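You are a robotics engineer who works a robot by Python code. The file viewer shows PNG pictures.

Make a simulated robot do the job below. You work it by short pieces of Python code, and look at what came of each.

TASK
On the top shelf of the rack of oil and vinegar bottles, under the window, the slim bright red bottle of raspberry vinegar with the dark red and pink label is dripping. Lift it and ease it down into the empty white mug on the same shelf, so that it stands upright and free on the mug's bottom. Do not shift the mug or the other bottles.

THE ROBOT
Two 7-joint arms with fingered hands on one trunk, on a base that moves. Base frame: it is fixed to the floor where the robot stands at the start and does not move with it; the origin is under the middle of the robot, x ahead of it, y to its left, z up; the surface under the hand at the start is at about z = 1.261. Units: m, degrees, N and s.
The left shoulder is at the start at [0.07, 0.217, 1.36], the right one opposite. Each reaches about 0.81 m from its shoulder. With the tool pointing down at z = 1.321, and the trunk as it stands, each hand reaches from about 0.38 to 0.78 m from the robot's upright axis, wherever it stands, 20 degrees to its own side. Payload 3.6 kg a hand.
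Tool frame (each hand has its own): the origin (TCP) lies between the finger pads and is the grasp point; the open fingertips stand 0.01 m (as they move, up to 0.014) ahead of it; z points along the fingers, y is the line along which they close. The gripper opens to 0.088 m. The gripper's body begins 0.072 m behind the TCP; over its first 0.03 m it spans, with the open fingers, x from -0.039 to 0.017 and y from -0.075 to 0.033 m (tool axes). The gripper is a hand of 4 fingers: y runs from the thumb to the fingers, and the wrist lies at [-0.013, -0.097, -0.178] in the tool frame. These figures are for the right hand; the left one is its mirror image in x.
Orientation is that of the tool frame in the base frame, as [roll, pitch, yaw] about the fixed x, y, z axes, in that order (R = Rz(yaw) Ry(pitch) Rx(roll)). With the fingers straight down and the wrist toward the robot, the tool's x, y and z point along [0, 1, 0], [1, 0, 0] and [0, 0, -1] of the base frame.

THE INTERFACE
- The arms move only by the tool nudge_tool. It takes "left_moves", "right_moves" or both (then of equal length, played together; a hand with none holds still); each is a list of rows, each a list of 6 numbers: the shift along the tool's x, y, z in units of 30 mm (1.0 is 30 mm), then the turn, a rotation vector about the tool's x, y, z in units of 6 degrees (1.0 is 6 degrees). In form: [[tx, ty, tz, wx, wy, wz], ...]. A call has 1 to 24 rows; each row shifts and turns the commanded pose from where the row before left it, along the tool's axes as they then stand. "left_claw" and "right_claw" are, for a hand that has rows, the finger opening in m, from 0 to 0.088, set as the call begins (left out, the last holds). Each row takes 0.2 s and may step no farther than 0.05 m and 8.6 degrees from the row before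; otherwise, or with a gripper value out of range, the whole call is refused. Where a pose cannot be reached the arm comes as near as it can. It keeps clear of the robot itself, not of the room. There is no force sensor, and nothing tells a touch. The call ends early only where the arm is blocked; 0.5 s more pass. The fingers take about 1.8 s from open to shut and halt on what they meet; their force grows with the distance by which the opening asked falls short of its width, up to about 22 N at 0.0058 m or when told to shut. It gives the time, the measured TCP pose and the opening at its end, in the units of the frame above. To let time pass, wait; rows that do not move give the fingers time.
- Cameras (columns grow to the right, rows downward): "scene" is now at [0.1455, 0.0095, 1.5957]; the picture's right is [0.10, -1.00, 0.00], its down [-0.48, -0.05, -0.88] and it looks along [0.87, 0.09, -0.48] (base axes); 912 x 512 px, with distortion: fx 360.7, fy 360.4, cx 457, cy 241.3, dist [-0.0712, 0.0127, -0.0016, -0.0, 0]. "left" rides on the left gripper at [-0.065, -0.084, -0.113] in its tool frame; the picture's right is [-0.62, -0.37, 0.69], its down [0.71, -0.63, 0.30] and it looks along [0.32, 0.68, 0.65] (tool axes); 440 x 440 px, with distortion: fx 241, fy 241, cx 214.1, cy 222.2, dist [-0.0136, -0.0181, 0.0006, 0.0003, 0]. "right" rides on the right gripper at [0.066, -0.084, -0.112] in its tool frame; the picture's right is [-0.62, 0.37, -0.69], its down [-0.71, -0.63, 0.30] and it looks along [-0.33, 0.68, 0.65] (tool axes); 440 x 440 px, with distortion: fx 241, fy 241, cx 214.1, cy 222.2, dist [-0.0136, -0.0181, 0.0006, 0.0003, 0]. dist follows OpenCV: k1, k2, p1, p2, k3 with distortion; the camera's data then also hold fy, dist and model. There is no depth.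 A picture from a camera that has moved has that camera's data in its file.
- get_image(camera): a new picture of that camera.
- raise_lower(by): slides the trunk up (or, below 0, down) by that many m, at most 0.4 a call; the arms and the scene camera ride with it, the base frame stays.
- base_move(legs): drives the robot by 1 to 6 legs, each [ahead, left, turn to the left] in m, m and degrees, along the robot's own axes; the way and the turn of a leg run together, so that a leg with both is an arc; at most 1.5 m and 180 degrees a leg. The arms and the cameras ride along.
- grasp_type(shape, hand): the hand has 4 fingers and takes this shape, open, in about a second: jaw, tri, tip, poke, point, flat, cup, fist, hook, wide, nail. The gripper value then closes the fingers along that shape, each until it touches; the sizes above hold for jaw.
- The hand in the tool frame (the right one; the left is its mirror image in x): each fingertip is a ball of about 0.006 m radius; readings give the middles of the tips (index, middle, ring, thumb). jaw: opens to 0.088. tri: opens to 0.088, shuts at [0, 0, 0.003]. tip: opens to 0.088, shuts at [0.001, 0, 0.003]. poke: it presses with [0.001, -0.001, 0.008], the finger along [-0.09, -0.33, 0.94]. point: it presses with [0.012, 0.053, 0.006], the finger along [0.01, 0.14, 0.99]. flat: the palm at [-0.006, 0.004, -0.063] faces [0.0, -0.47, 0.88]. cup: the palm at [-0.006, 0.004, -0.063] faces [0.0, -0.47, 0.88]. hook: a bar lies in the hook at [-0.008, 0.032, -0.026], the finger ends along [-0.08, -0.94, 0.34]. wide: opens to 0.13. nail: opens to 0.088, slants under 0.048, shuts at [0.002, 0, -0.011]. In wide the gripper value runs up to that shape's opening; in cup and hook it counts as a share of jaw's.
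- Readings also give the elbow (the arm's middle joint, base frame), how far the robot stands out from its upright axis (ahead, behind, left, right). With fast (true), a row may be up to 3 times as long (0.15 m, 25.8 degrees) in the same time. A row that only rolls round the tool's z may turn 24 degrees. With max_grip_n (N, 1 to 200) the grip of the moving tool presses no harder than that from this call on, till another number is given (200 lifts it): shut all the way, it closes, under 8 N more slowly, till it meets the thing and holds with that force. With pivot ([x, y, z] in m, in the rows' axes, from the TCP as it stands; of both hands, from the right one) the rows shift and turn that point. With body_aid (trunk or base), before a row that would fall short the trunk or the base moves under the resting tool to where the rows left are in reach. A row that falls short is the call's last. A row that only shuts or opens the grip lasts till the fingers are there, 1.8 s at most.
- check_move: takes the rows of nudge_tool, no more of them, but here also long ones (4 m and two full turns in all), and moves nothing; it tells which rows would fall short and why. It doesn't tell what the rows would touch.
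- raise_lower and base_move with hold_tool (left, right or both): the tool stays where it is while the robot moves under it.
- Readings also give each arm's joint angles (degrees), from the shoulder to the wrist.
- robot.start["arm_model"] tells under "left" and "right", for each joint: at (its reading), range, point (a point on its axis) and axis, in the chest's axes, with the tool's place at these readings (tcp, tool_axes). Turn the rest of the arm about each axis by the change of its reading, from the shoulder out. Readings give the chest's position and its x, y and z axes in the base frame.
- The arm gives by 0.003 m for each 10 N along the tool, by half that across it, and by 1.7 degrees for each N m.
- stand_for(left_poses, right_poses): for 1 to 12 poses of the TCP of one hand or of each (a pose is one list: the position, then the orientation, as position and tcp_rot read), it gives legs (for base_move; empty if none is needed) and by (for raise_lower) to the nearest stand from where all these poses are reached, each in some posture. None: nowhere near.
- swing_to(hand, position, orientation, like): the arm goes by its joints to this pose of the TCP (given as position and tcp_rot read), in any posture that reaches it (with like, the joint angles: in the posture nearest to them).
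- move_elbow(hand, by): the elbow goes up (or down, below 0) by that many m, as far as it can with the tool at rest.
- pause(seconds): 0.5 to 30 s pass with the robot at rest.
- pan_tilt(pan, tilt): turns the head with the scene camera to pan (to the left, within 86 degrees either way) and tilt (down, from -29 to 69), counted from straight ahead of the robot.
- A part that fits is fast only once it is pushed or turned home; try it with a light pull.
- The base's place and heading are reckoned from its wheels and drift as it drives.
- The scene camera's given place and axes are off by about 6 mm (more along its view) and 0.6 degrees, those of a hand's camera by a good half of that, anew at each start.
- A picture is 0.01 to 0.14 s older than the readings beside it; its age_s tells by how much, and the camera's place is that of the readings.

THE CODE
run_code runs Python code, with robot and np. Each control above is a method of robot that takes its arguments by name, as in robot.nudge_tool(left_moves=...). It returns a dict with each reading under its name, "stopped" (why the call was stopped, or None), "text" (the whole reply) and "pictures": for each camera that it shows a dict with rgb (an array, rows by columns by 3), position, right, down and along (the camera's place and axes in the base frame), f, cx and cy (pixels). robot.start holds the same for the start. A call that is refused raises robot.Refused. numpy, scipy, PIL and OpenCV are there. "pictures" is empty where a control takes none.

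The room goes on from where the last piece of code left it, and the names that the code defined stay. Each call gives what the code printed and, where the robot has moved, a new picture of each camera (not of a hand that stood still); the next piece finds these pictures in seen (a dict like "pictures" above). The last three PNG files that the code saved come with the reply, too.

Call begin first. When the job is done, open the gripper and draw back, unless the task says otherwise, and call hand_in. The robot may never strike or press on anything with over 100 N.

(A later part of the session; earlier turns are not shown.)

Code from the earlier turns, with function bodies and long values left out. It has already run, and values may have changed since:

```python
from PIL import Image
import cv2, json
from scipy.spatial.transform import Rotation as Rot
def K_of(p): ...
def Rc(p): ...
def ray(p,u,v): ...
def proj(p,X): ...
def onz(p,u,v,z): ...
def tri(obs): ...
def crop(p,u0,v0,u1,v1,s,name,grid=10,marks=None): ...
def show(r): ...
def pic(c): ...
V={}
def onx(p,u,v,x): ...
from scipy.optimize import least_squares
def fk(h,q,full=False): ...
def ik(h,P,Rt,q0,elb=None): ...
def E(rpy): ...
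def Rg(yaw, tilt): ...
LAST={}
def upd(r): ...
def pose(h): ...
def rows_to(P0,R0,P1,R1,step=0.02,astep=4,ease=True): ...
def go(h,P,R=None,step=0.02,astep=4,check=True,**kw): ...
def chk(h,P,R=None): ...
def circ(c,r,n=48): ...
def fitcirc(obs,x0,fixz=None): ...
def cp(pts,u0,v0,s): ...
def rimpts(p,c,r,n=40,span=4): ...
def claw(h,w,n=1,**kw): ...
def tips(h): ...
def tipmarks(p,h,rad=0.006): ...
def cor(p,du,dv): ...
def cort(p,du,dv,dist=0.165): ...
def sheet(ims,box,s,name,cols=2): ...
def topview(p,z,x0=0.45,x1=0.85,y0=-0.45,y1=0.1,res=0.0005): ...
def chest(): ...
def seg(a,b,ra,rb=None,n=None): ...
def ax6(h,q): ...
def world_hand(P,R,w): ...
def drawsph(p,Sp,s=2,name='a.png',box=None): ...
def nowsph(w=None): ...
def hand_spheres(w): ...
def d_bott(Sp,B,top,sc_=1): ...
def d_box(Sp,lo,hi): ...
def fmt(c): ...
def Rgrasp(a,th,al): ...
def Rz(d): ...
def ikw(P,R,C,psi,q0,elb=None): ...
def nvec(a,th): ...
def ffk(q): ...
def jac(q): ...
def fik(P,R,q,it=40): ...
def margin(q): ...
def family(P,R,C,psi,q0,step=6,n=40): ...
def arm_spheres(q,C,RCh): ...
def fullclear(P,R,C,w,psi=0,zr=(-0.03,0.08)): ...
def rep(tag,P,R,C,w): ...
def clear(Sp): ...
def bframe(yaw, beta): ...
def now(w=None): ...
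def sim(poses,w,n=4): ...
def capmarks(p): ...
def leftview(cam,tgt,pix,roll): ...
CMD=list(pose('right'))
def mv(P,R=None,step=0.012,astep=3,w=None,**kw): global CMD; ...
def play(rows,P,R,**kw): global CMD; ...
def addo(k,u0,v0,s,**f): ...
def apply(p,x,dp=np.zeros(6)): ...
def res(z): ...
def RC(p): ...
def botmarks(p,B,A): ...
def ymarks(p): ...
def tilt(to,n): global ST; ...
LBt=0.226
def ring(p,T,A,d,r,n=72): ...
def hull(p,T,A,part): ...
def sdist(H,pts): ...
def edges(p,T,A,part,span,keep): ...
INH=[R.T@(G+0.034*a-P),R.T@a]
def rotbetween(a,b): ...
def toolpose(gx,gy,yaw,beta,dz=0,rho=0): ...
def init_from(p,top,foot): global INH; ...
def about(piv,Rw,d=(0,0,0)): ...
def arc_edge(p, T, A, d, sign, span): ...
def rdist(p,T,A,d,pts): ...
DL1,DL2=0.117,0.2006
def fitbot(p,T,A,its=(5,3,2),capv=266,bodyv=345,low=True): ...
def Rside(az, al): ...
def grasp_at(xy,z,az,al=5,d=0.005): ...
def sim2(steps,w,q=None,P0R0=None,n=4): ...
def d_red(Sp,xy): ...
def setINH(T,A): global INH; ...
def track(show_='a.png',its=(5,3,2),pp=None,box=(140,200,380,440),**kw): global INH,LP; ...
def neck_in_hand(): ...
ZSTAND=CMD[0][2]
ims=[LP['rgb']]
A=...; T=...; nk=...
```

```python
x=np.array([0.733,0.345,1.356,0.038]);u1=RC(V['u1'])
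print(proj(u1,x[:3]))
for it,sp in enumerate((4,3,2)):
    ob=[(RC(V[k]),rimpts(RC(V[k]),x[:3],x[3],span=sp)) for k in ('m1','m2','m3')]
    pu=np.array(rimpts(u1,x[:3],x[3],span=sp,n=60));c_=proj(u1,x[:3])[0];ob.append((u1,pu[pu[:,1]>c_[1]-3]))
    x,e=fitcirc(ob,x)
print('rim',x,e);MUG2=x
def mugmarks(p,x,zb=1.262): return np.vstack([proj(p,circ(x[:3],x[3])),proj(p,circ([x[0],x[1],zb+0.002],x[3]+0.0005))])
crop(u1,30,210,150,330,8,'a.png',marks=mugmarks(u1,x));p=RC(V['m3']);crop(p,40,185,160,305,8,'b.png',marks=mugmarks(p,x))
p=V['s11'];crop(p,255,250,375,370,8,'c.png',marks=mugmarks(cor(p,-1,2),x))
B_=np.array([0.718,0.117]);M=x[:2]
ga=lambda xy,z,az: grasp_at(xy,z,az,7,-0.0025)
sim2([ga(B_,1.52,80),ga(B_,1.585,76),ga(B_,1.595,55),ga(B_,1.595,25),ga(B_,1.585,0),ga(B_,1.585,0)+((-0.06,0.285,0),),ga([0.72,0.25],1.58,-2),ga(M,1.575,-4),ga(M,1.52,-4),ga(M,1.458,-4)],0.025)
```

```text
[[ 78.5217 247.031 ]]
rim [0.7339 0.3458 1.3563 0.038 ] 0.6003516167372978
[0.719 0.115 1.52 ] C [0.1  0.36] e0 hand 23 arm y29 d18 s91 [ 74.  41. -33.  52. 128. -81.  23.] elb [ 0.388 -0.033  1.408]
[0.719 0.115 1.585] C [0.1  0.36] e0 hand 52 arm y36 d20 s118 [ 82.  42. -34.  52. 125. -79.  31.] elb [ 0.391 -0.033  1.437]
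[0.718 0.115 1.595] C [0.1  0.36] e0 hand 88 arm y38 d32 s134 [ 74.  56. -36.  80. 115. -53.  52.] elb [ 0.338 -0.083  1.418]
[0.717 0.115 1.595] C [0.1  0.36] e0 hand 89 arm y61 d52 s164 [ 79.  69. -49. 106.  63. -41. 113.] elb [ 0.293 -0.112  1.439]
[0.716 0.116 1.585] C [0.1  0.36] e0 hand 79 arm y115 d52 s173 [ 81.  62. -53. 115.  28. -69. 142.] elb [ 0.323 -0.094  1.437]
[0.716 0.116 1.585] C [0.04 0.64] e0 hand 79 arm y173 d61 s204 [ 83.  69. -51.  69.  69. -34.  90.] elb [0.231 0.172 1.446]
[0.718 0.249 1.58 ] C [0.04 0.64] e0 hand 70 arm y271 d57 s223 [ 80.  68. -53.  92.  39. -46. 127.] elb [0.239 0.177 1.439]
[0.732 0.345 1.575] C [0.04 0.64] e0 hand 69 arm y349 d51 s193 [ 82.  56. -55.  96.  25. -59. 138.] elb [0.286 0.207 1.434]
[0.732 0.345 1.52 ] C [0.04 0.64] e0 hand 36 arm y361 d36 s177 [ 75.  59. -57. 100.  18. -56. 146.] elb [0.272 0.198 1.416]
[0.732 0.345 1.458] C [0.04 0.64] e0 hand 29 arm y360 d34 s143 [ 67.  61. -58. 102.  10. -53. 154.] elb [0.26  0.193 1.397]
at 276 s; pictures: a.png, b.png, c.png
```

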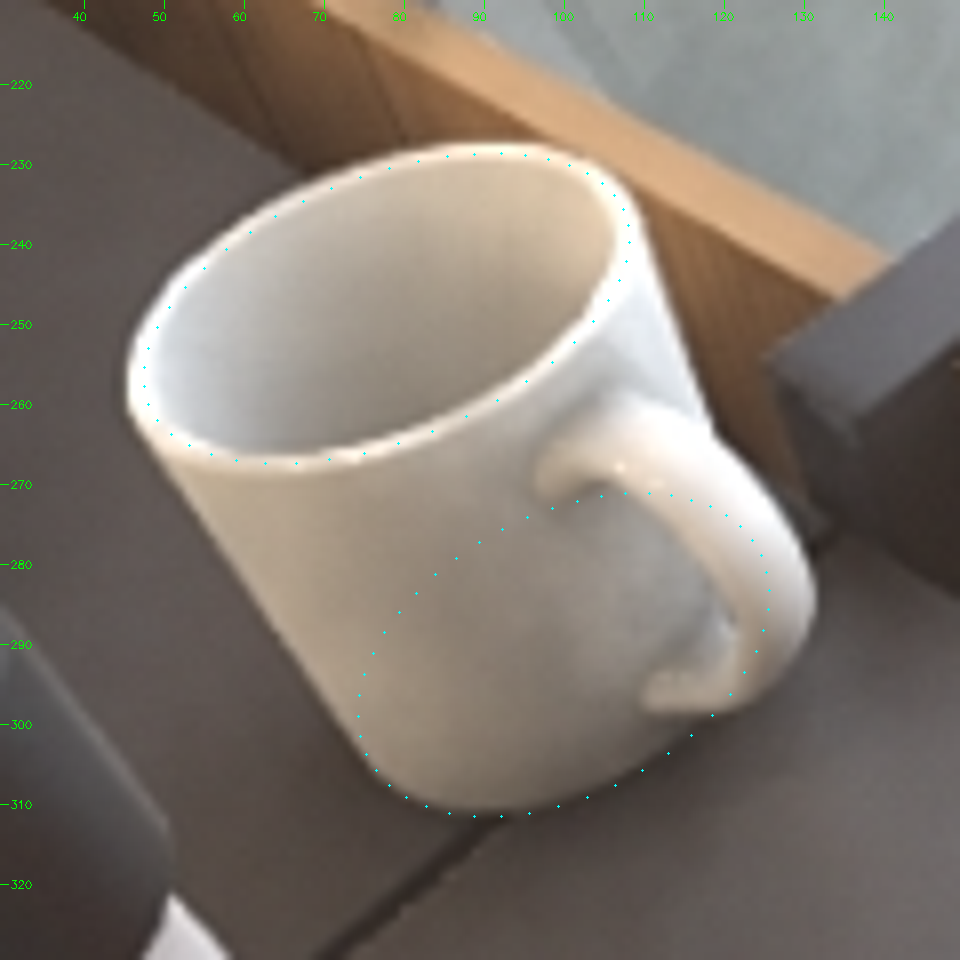

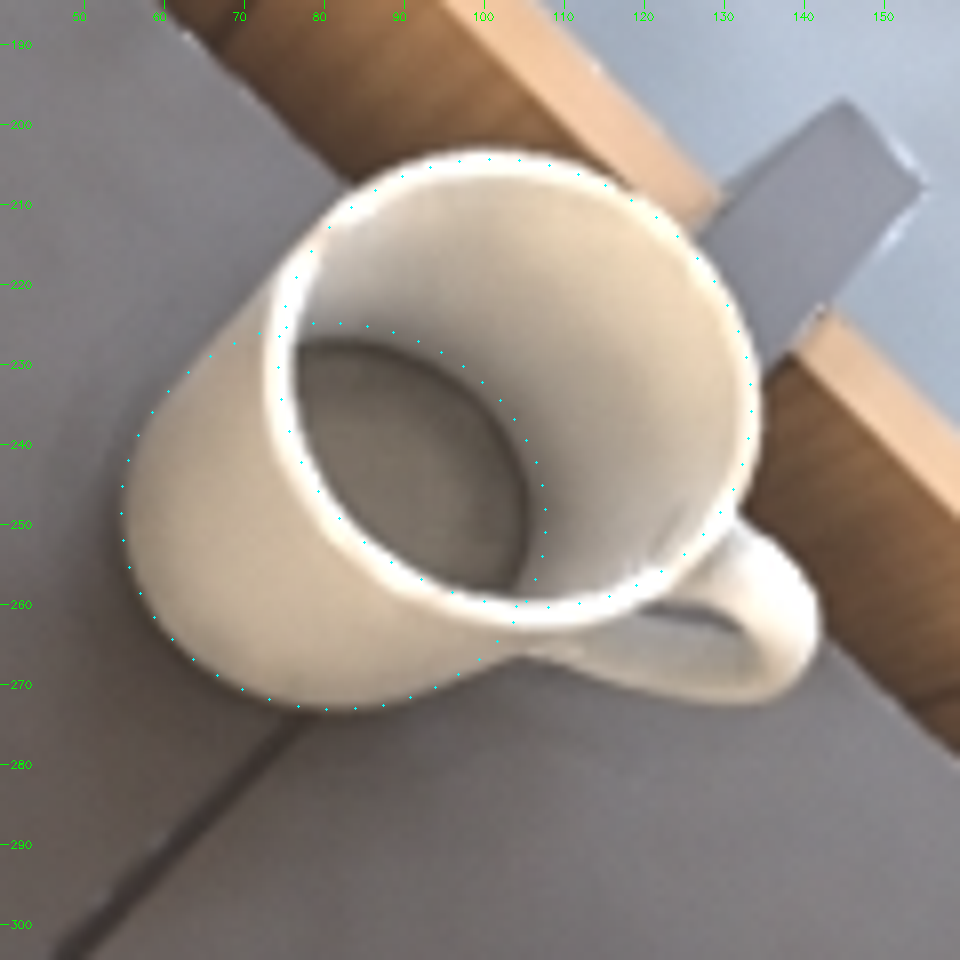

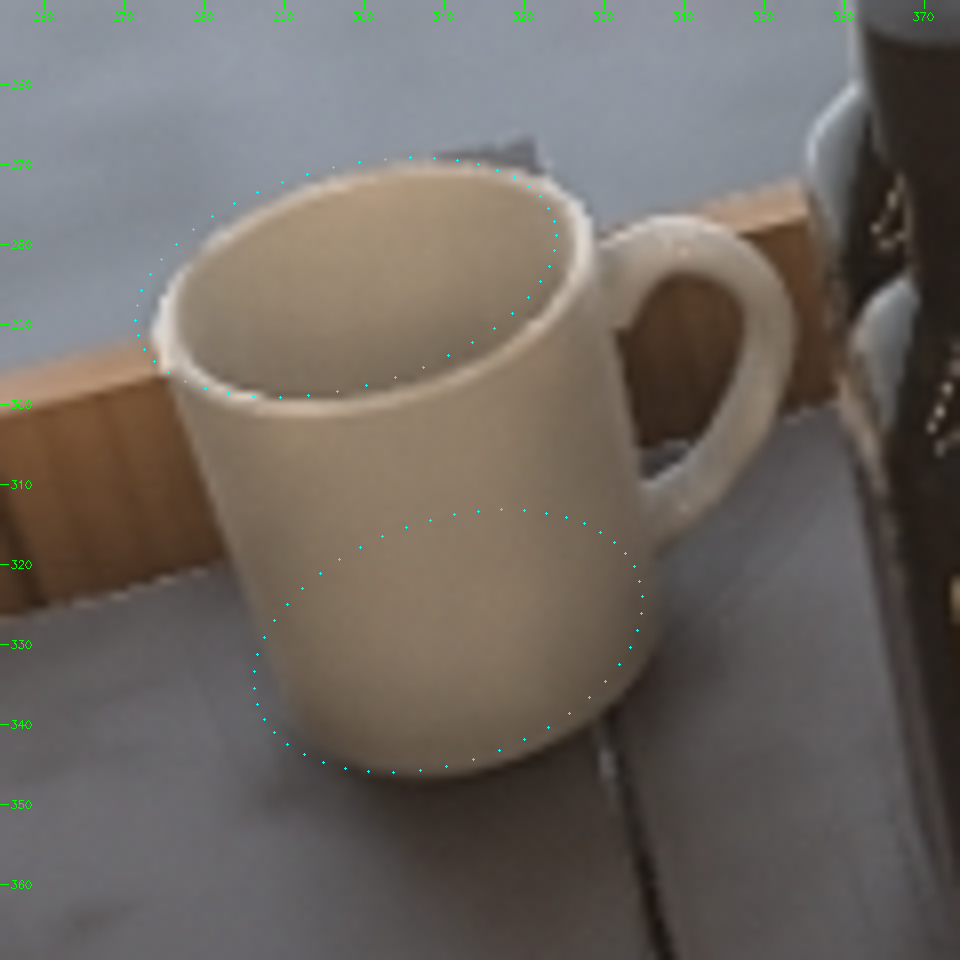

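```python
def ok(name=None):
    global T,A
    T,A=track(name,its=(4,3,2));nk=neck_in_hand();good=LAST['right_grip_width']>0.018 and -0.002<nk[2]<0.0045 and INH[0][0]>0.028
    print('   neck',(nk*1e3).round(1),'w',LAST['right_grip_width'],'OK' if good else 'CHECK');return good
mv(CMD[0]+[0,0,0.03],step=0.005)
if ok():
    mv(*ga(B_,1.585,76),step=0.007,astep=2);ok('a.png')
```

```text
t 278.5 at [0.7189 0.113  1.4864] d [-0.6 -1.7 -0.3 -0.2  0.2  0.1] w 0.0204 elbow [0.3853, -0.0354, 1.3937]
   hand yel 103 dark 27 rail 166 shelf 193 | arm yel 29 dark 18 rail 184 shelf 97 [69.6, 41.9, -32.2, 53.4, 128.4, -80.3, 19.9]
   in hand top [35.9 -0.6 -2.1] axis [ 0.994 -0.01  -0.106] | world top [0.7177 0.1151 1.5223] foot [0.7205 0.1118 1.2963] tilt 1.1 A [-0.012  0.014  1.   ] res 0.46
   neck [ 0.  -0.2  1.7] w 0.0204 OK
t 282.5 at [0.7176 0.1141 1.5848] d [-1.  -0.5 -0.5 -0.2 -0.1  0.2] w 0.0203 elbow [0.3879, -0.0337, 1.4394]
   hand yel 130 dark 89 rail 263 shelf 292 | arm yel 42 dark 24 rail 279 shelf 138 [81.9, 41.5, -34.1, 51.7, 124.6, -79.2, 30.3]
   in hand top [36.2 -0.1 -2.2] axis [ 0.993  0.001 -0.115] | world top [0.7169 0.1164 1.621 ] foot [0.7174 0.1142 1.395 ] tilt 0.6 A [-0.002  0.01   1.   ] res 0.42
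   neck [ 0.  -0.1  2.1] w 0.0203 OK
at 282 s; pictures: scene, right, a.png
```

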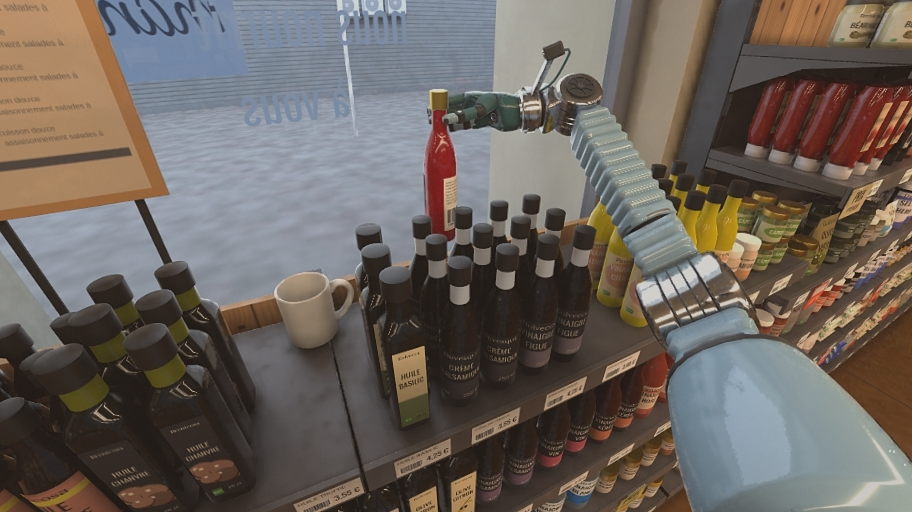

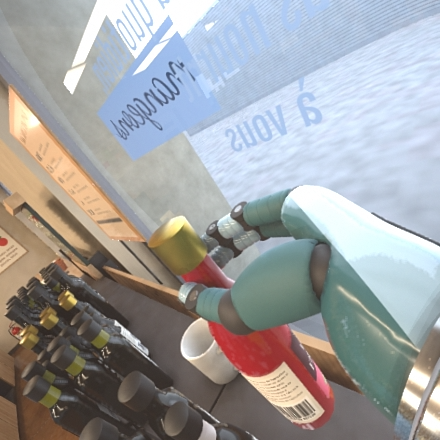

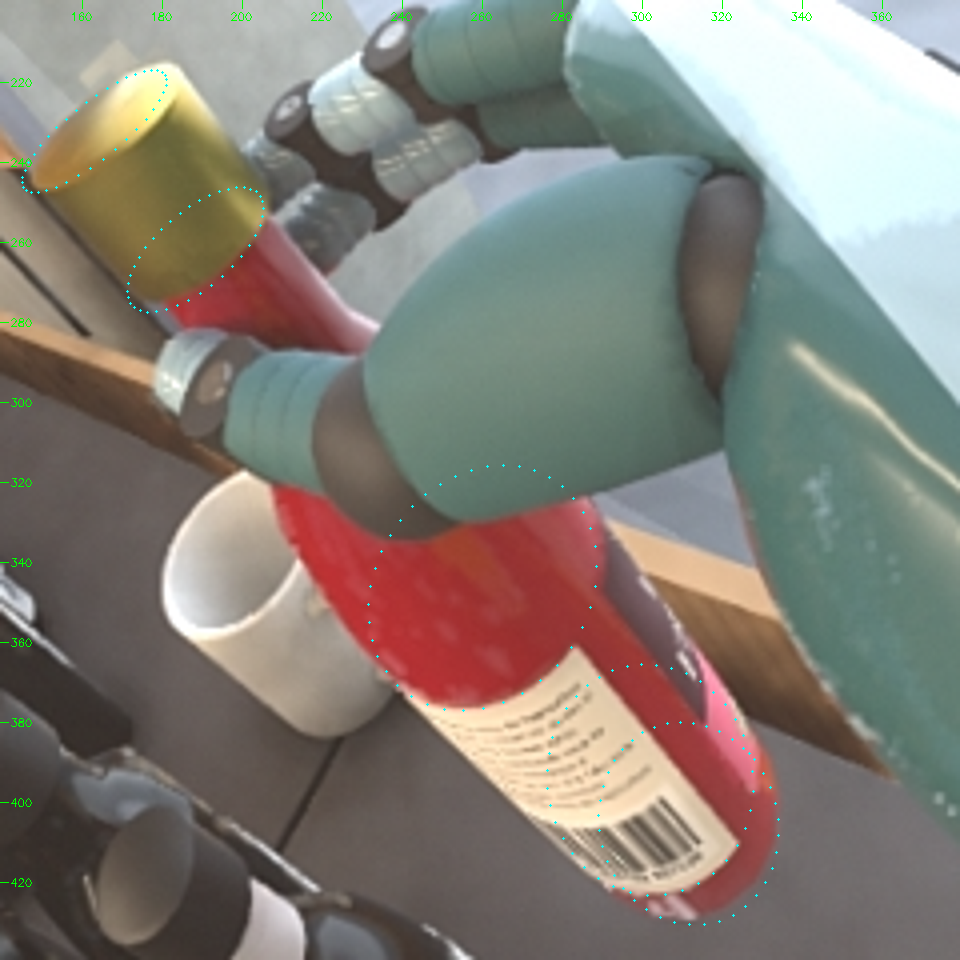

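```python
REF=V['ref']=LP
def capshift(p):
    g=lambda im:im[...,0].astype(np.float32)-im[...,2]
    a=g(REF['rgb'])[236:284,165:215];b=g(p['rgb'])[226:294,155:225];r=cv2.matchTemplate(b,a,cv2.TM_CCOEFF_NORMED);_,m,_,l=cv2.minMaxLoc(r);return l[0]-10,l[1]-10,round(m,2)
for z,az in ((1.595,55),(1.595,27),(1.585,0)):
    mv(*ga(B_,z,az),step=0.007,astep=2);g_=ok('a.png');print(capshift(LP))
    if not g_:break
```

```text
t 285.8 at [0.7154 0.1154 1.5979] d [-2.3  0.9  2.6 -0.1  0.1  0.3] w 0.0193 elbow [0.3366, -0.084, 1.4202]
   hand yel 146 dark 92 rail 282 shelf 305 | arm yel 49 dark 49 rail 324 shelf 151 [74.3, 56.9, -36.9, 80.4, 115.4, -53.0, 52.0]
   in hand top [35.8  1.8 -2.2] axis [ 0.994  0.022 -0.11 ] | world top [0.7174 0.1175 1.6336] foot [0.7118 0.1149 1.4077] tilt 1.6 A [0.025 0.011 1.   ] res 0.38
   neck [0.  1.  1.8] w 0.0193 OK
(0, 0, 0.95)
t 289.5 at [0.7151 0.1141 1.5952] d [-1.5 -0.9 -0.1 -0.1  0.3  0.2] w 0.0193 elbow [0.2889, -0.1105, 1.4377]
   hand yel 185 dark 90 rail 282 shelf 303 | arm yel 102 dark 57 rail 372 shelf 190 [76.6, 68.6, -46.2, 104.8, 67.8, -40.5, 107.5]
   in hand top [35.3  1.5 -0.8] axis [ 0.993  0.012 -0.118] | world top [0.7185 0.1163 1.6303] foot [0.7145 0.1165 1.4043] tilt 1.0 A [ 0.018 -0.001  1.   ] res 0.21
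   neck [0.  1.  3.4] w 0.0193 OK
(1, 0, 0.9)
t 293.3 at [0.7149 0.1165 1.5849] d [-0.9  0.7 -0.4 -0.1  0.1  0.5] w 0.0187 elbow [0.3238, -0.0939, 1.4306]
   hand yel 215 dark 79 rail 274 shelf 292 | arm yel 124 dark 50 rail 373 shelf 168 [79.3, 61.3, -50.4, 115.2, 28.2, -69.2, 141.2]
   in hand top [34.2  1.5 -0.1] axis [ 0.994  0.028 -0.107] | world top [0.7192 0.1172 1.6189] foot [0.7128 0.1209 1.393 ] tilt 1.9 A [ 0.028 -0.016  0.999] res 0.34
   neck [0.  0.5 3.5] w 0.0187 OK
(1, 0, 0.87)
at 293 s; pictures: scene, right, a.png
```

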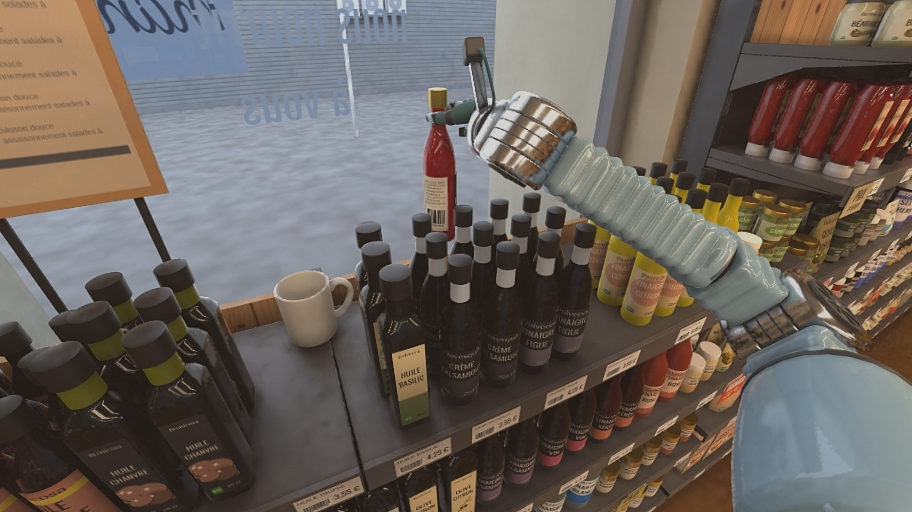

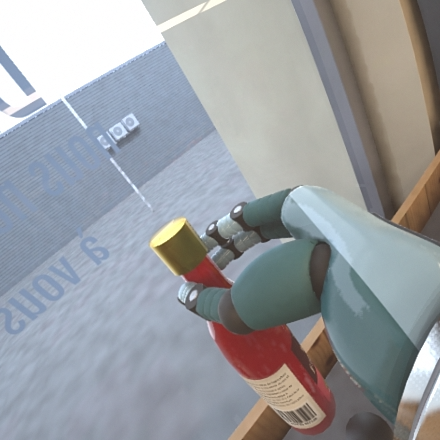

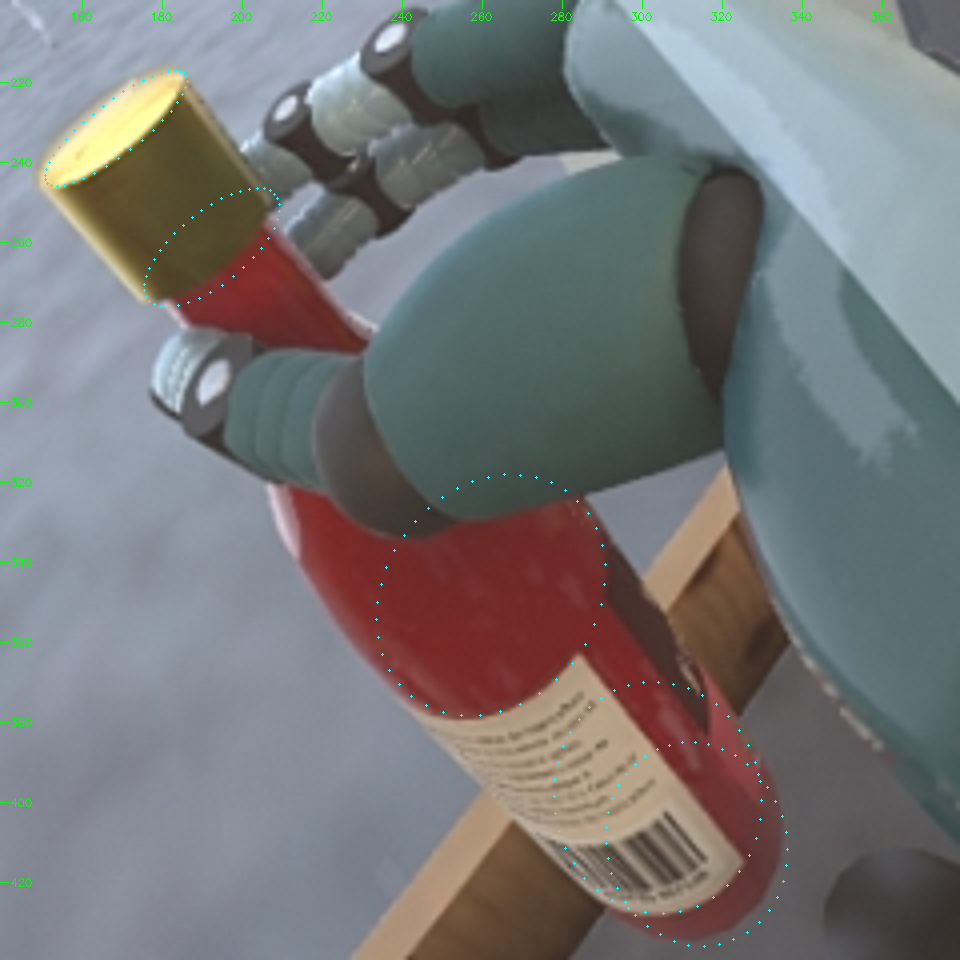

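```python
print(LAST['right_fingertips'],LAST['right_grip_width'])
p1=LP
sheet([ims[-1],REF['rgb'],p1['rgb']],(140,205,260,325),4,'a.png',cols=3)
```

```text
[[0.007, 0.0159, 0.0042], [-0.0083, 0.0157, 0.0036], [-0.0207, -0.0025, -0.0549], [0.0001, -0.0158, 0.0023]] 0.0187
at 293 s; pictures: a.png
```

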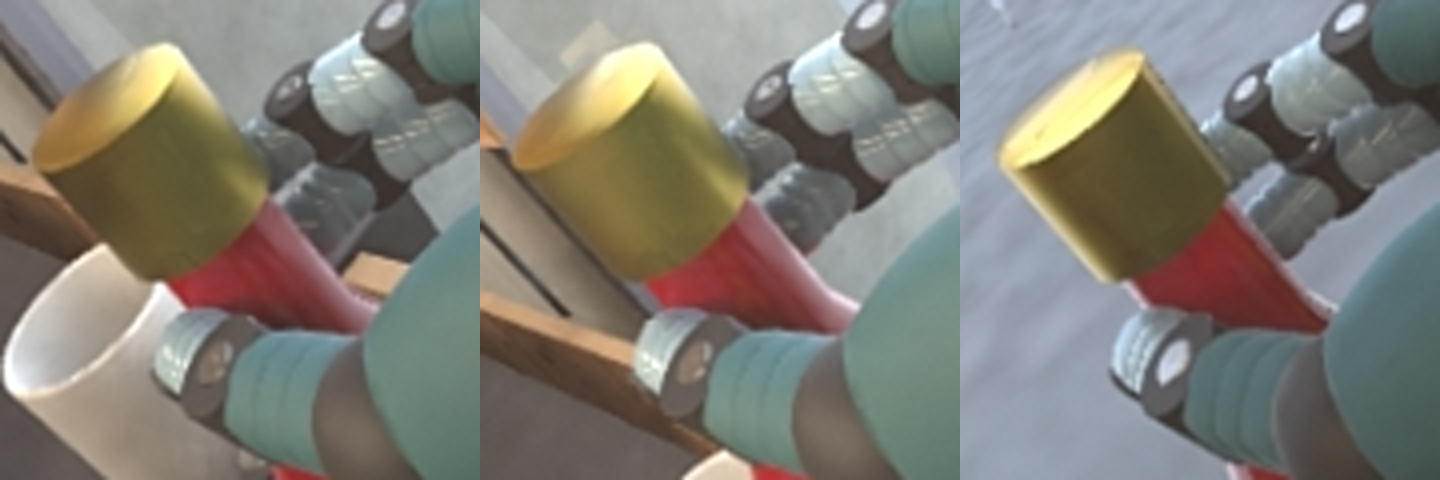

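```python
r=upd(robot.base_move(legs=[[-0.06,0.285,0]],hold_tool='right'));show(r);now()
p_,R_=pose('right');print((p_-CMD[0])*1e3,np.degrees(Rot.from_matrix(R_@CMD[1].T).as_rotvec()))
ok('a.png');print(capshift(LP),LAST['right_fingertips'])
```

```text
stopped None
time_s 300.4
left_position [0.3841, 0.9729, 1.6017]
left_tcp_rot [-164.7, 0.0, -10.1]
right_position [0.714, 0.1209, 1.5852]
right_tcp_rot [179.9, -82.9, 29.2]
right_grip_width 0.0195
right_joint angles [81.5, 69.6, -49.2, 69.3, 70.0, -34.9, 89.1]
right_elbow [0.2294, 0.1753, 1.4444]
robot x, y, heading [0.0411, 0.6465, -0.2]
chest position [0.0434, 0.6461, 1.4425]
stands out [0.694, 0.34, 0.504, 0.591]
trunk travel left (down, up) [-0.933, 0.007]
   hand yel 219 dark 79 rail 274 shelf 292 | arm yel 240 dark 68 rail 380 shelf 231 [81.5, 69.6, -49.2, 69.3, 70.0, -34.9, 89.1]
[-1.8214  5.0878 -0.1047] [-0.0591  0.0816  0.5008]
   in hand top [31.6  2.2  0.9] axis [ 0.994  0.019 -0.108] | world top [0.7192 0.1213 1.6164] foot [0.7142 0.1232 1.3905] tilt 1.4 A [ 0.022 -0.009  1.   ] res 0.46
   neck [0.  1.6 4.3] w 0.0195 OK
(2, 1, 0.86) [[0.0068, 0.016, 0.0027], [-0.0083, 0.015, 0.0035], [-0.0207, -0.0025, -0.0549], [0.0001, -0.0158, 0.0023]]
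at 300 s; pictures: scene, right, left, a.png
```

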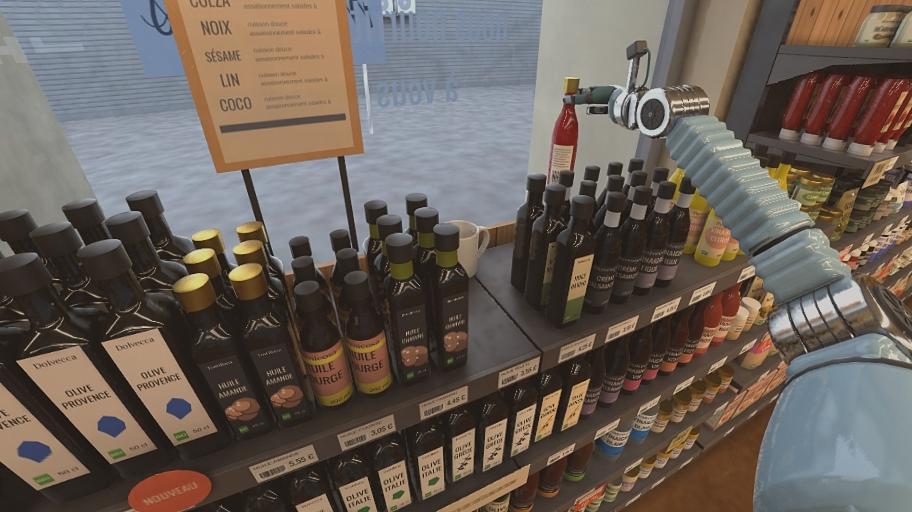

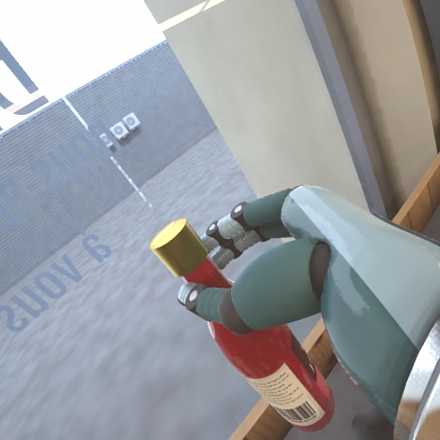

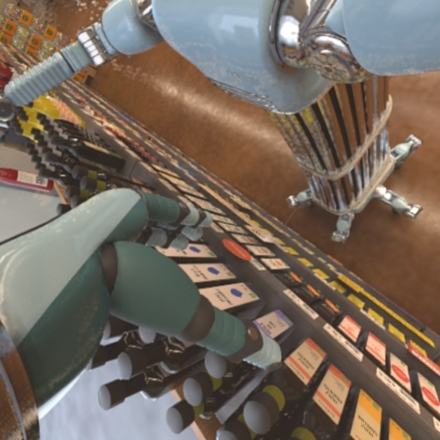

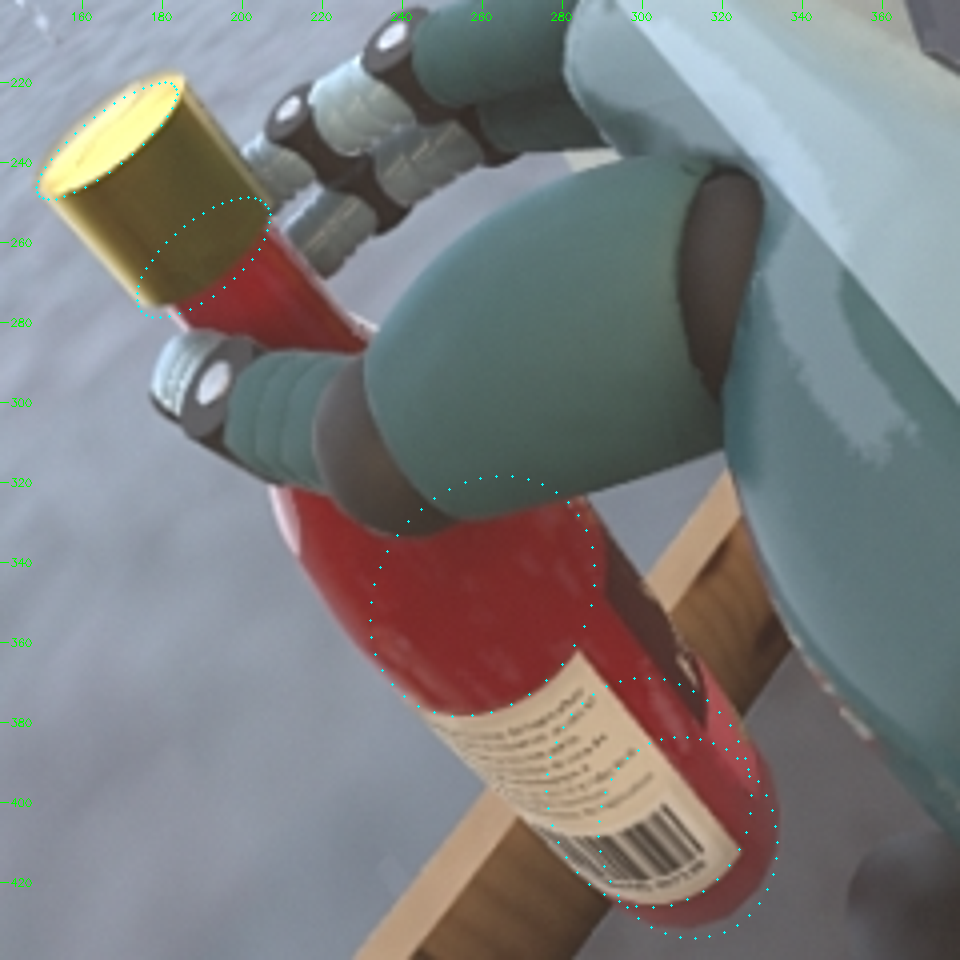

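```python
pc=LP;Pn,Rn=pose('right');camP=Rn.T@(pc['position']-Pn);camR=Rn.T@Rc(pc)
def vcam(P,R):
    q=dict(pc);q['position']=P+R@camP;q['right'],q['down'],q['along']=(R@camR).T;return q
im=cv2.resize(pc['rgb'],None,fx=2,fy=2);im=cv2.copyMakeBorder(im,0,160,0,0,cv2.BORDER_CONSTANT)
for (xy,z,az),col in zip([(M,1.575,-4),(M,1.56,-4),([0.66,0.35],1.575,-4),([0.66,0.32],1.575,10),([0.70,0.28],1.575,15),([0.69,0.33],1.575,-4)],[(0,255,0),(0,255,255),(255,255,0),(255,0,255),(255,255,255),(0,0,255)]):
    q=proj(vcam(*ga(np.array(xy),z,az)),circ(MUG2[:3],0.038));cv2.polylines(im,[(q*2).astype(np.int32)],True,col,1)
Image.fromarray(im).save('a.png')
s=V['s13']=seen['scene'];s0=cor(V['s11'],2,3.5)
print('old',[onz(s0,*uv,1.476)[:2].round(4) for uv in [(397,271),(376,247),(368,227),(148,332),(157,298),(172,265)]])
crop(s,400,160,620,300,5,'b.png',grid=20,marks=mugmarks(cor(s,2,3.5),MUG2))
```

```text
old [array([0.5335, 0.2453]), array([0.589 , 0.2526]), array([0.6412, 0.2495]), array([0.5332, 0.4577]), array([0.5837, 0.4613]), array([0.6443, 0.4598])]
at 300 s; pictures: a.png, b.png
```

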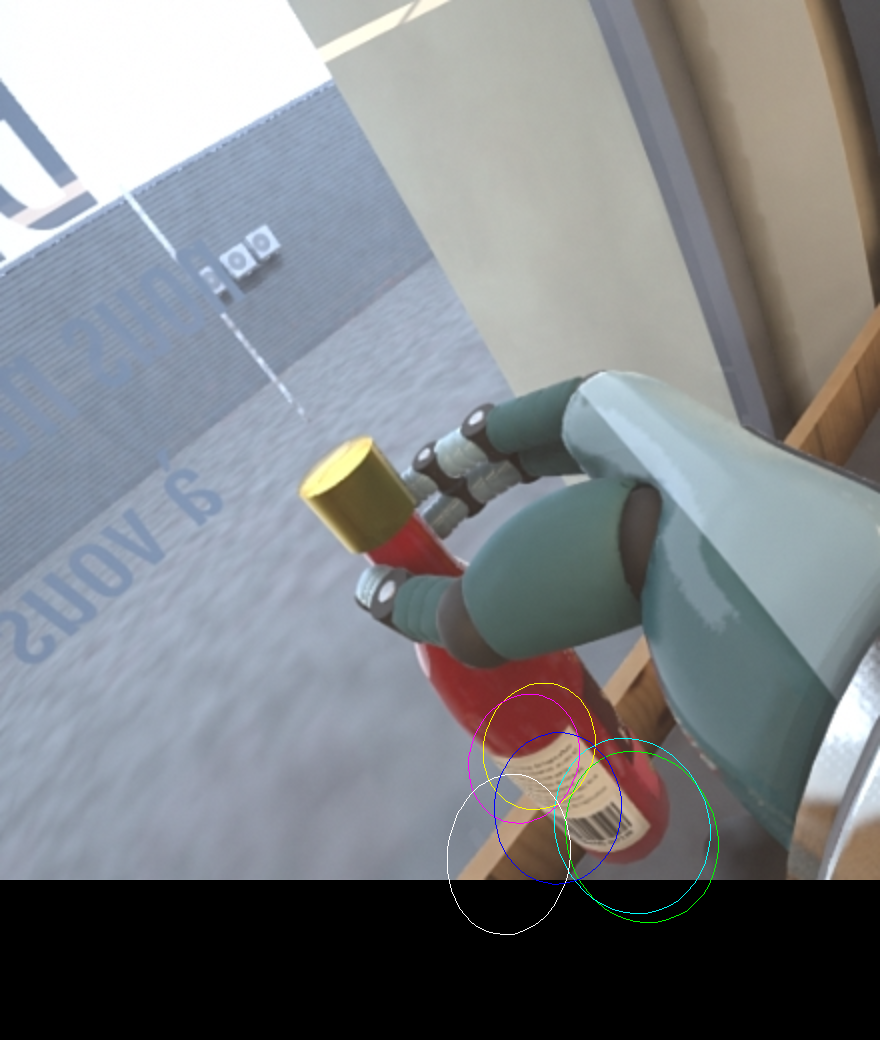

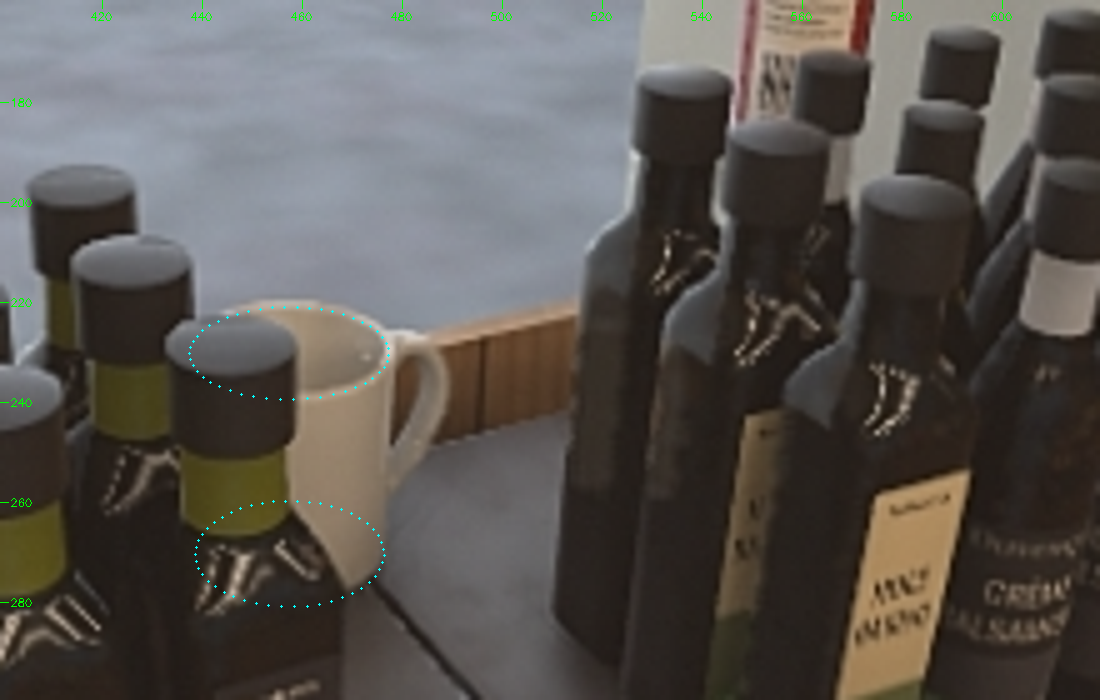

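```python
CMD[0]=CMD[0]+[-0.001,0.0045,0]
_fit0=fitbot
def fitbot(p,T,A,its=(5,3,2),capv=266,bodyv=345,low=True,held=True):
    T=np.array(T);A=np.array(A)/np.linalg.norm(A);P,R=pose('right')
    for sp in its:
        ax=proj(p,np.array([T-0.11*A,T-LBt*A]));ad=(ax[1]-ax[0])/np.linalg.norm(ax[1]-ax[0]);q0=proj(p,T-0.118*A)[0]
        ec=edges(p,T,A,'cap',sp,lambda a,n:a[1]<capv);eb=edges(p,T,A,'body',sp,lambda a,n:(a-q0)@ad>0 and a[1]>bodyv and a[1]<437 and n@ad<0.4).reshape(-1,2)
        e1_=arc_edge(p,T,A,DL1,1,sp+1);e2_=arc_edge(p,T,A,DL2,-1,sp+1) if low else np.zeros((0,2))
        e1=np.cross(A,[0.3,0.2,0.1]);e1/=np.linalg.norm(e1);e2=np.cross(A,e1)
        def un(x):
            a=A+(x[3]*e1+x[4]*e2)/200;return T+x[:3]/1000,a/np.linalg.norm(a)
        def f(x):
            t,a=un(x-10);ny=(R.T@(t-0.034*a-P))[1]*1000
            return np.r_[sdist(hull(p,t,a,'cap'),ec),sdist(hull(p,t,a,'body'),eb),rdist(p,t,a,DL1,e1_),rdist(p,t,a,DL2,e2_),(x-10)*0.05,np.full(12,ny*0.7*held)]
        s=least_squares(f,np.full(5,10.),loss='soft_l1',f_scale=0.5,diff_step=0.01);T,A=un(s.x-10)
    return T,A,np.median(np.abs(s.fun))
mv(*ga([0.732,0.235],1.582,-2),step=0.009);ok(None)
mv(*ga(M,1.575,-4),step=0.009);upd(robot.pause(seconds=1));ok(None);print(capshift(LP),LAST['right_fingertips'])
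def view(name='a.png',x=None):
    x=MUG2 if x is None else x
    crop(LP,240,340,380,440,8,name,marks=np.vstack([proj(LP,circ(x[:3],x[3],72)),ring(LP,T,A,LBt,0.0215,40),ring(LP,T,A,DL2,0.0238,40)]))
view();s=pic('scene');crop(s,400,60,560,300,5,'b.png',grid=20,marks=np.vstack([mugmarks(cor(s,2,3.5),MUG2)]+[ring(cor(s,2,3.5),T,A,d,r,24) for d,r in [(0,.0125),(.117,.0238),(LBt,.0225)]]))
```

```text
t 304.6 at [0.7278 0.2338 1.5812] d [-2.  -0.1 -1.1 -0.1  0.3  0.4] w 0.0197 elbow [0.2487, 0.1852, 1.4342]
   hand yel 329 dark 73 rail 247 shelf 289 | arm yel 335 dark 56 rail 344 shelf 215 [78.3, 65.3, -48.7, 86.4, 41.7, -44.4, 120.1]
   in hand top [34.6  1.6 -2.6] axis [ 0.992  0.02  -0.122] | world top [0.7302 0.2332 1.6159] foot [0.727  0.237  1.3899] tilt 1.2 A [ 0.014 -0.017  1.   ] res 0.44
   neck [0.  0.9 1.7] w 0.0197 OK
t 308.4 at [0.7292 0.3464 1.5739] d [-2.4  1.6 -1.4 -0.1  0.2  0.4] w 0.02 elbow [0.2847, 0.2096, 1.4231]
   hand yel 439 dark 76 rail 151 shelf 281 | arm yel 365 dark 54 rail 287 shelf 188 [79.3, 56.2, -51.9, 96.7, 24.8, -59.3, 136.1]
   in hand top [34.   1.3 -4.1] axis [ 0.991  0.011 -0.13 ] | world top [0.7299 0.3455 1.6082] foot [0.7299 0.348  1.3822] tilt 0.6 A [-0.    -0.011  1.   ] res 0.46
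   neck [0.  0.9 0.3] w 0.02 OK
(2, 1, 0.85) [[0.0068, 0.016, 0.0027], [-0.0083, 0.015, 0.0035], [-0.0207, -0.0025, -0.0549], [-0.0011, -0.0161, 0.0016]]
at 309 s; pictures: scene, right, a.png, b.png
```

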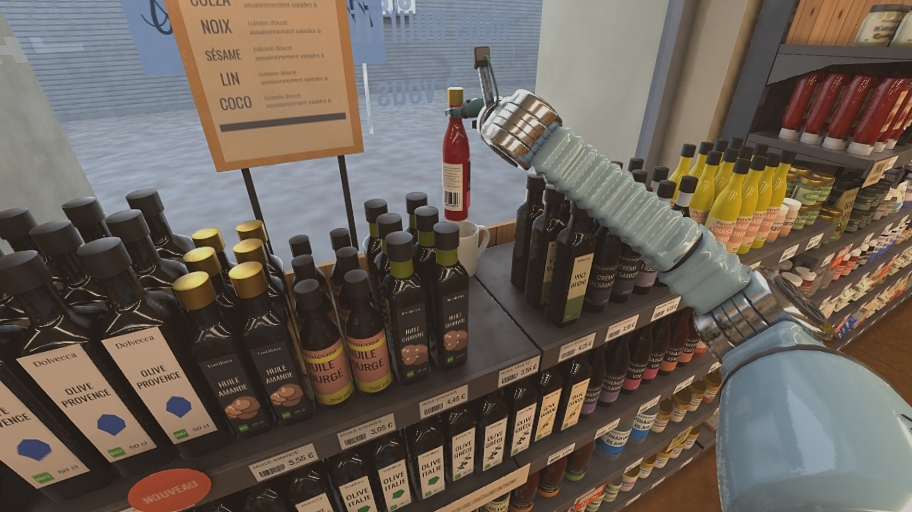

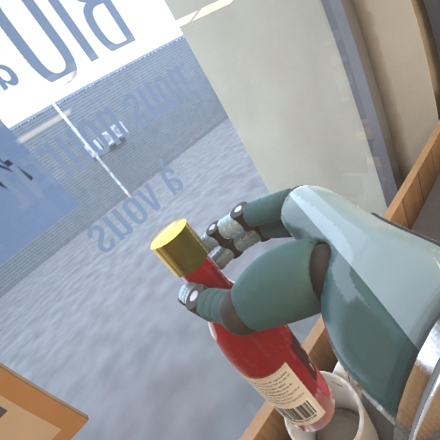

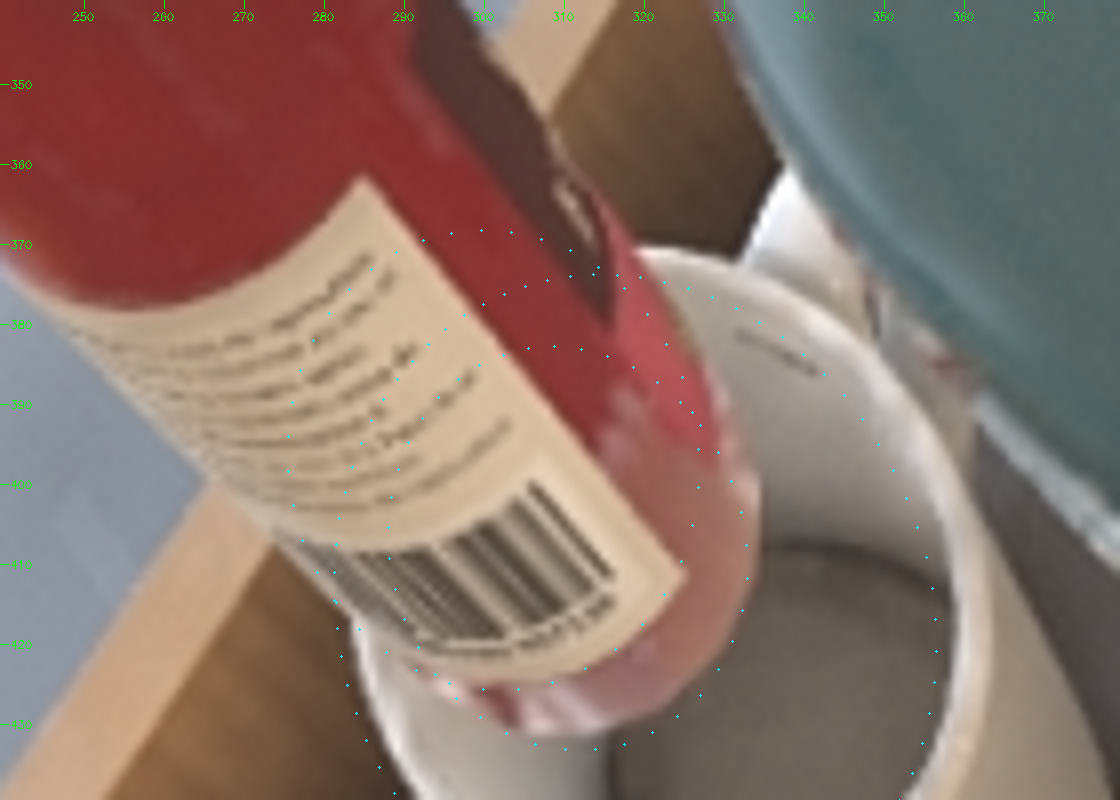

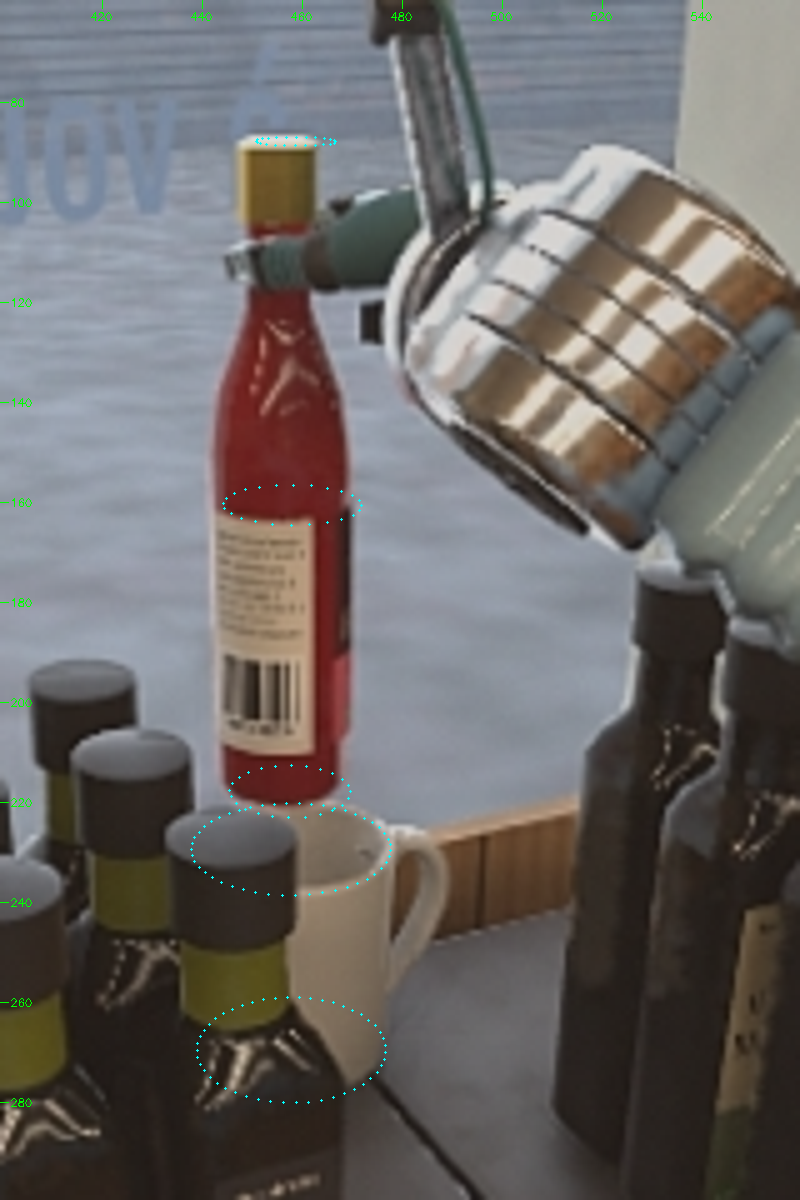

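```python
pts=cp([(650,257),(740,272),(815,312),(880,370),(935,450),(965,540),(975,630),(965,720),(930,785),(365,640),(380,715),(412,780)],240,340,8)
x,e=fitcirc([(LP,pts)],MUG2,MUG2[2]);print(x,e)
def fitrim(p,pts,x0,z=None):
    def f(v):
        return [(np.hypot(*(onz(p,u,w,v[2] if z is None else z)[:2]-v[:2]))-0.038)*1e3 for u,w in pts]
    s=least_squares(f,x0[:3]);return np.r_[s.x,0.038],np.std(s.fun)
print(fitrim(LP,pts,MUG2),fitrim(LP,pts,MUG2,MUG2[2]))
foot=T-LBt*A;print('foot',foot)
# scene: bearing of bottle foot and of the mug's right edge
sc_=cor(s,2,3.5)
def bearing(u,v):
    o,d=ray(sc_,u,v);return np.arctan2(d[1],d[0])
D=np.linalg.norm(M-sc_['position'][:2])
bl,br=bearing(400+222/5-.5,60+760/5-.5),bearing(400+348/5-.5,60+720/5-.5);mr=bearing(400+392/5-.5,60+900/5-.5)
print('bottle width',(bl-br)*D,'foot left of mug centre by',((bl+br)/2-mr)*D-0.0403)
```

```text
[ 0.7321  0.3419 -0.2245  0.039 ] 0.450670460086981
(array([0.7288, 0.3427, 1.3637, 0.038 ]), np.float64(0.4393927103574171)) (array([0.7317, 0.3416, 1.3563, 0.038 ]), np.float64(0.5779302507056153))
foot [0.7299 0.348  1.3822]
bottle width 0.04663280685946919 foot left of mug centre by 0.0011323136301007383
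at 309 s; pictures: none, as the robot has not moved
```

```python
MUG3=np.array([0.7305,0.342,1.358,0.038])
mv(CMD[0]+[0.0,-0.0045,-0.017],step=0.004);upd(robot.pause(seconds=1));ok(None)
view(x=MUG3);s=pic('scene');crop(s,420,170,500,260,10,'b.png',grid=10)
```

```text
t 311.2 at [0.7294 0.3417 1.558 ] d [-2.2  1.4 -0.3 -0.1  0.1  0.4] w 0.02 elbow [0.2778, 0.2068, 1.4223]
   hand yel 432 dark 60 rail 154 shelf 265 | arm yel 366 dark 50 rail 289 shelf 189 [76.3, 57.8, -51.9, 98.2, 23.1, -57.5, 138.4]
   in hand top [33.5  0.7 -4. ] axis [ 0.992  0.008 -0.123] | world top [0.7299 0.3407 1.5917] foot [0.7289 0.3417 1.3657] tilt 0.4 A [ 0.005 -0.004  1.   ] res 0.32
   neck [0.  0.5 0.1] w 0.02 OK
at 312 s; pictures: scene, right, a.png, b.png
```

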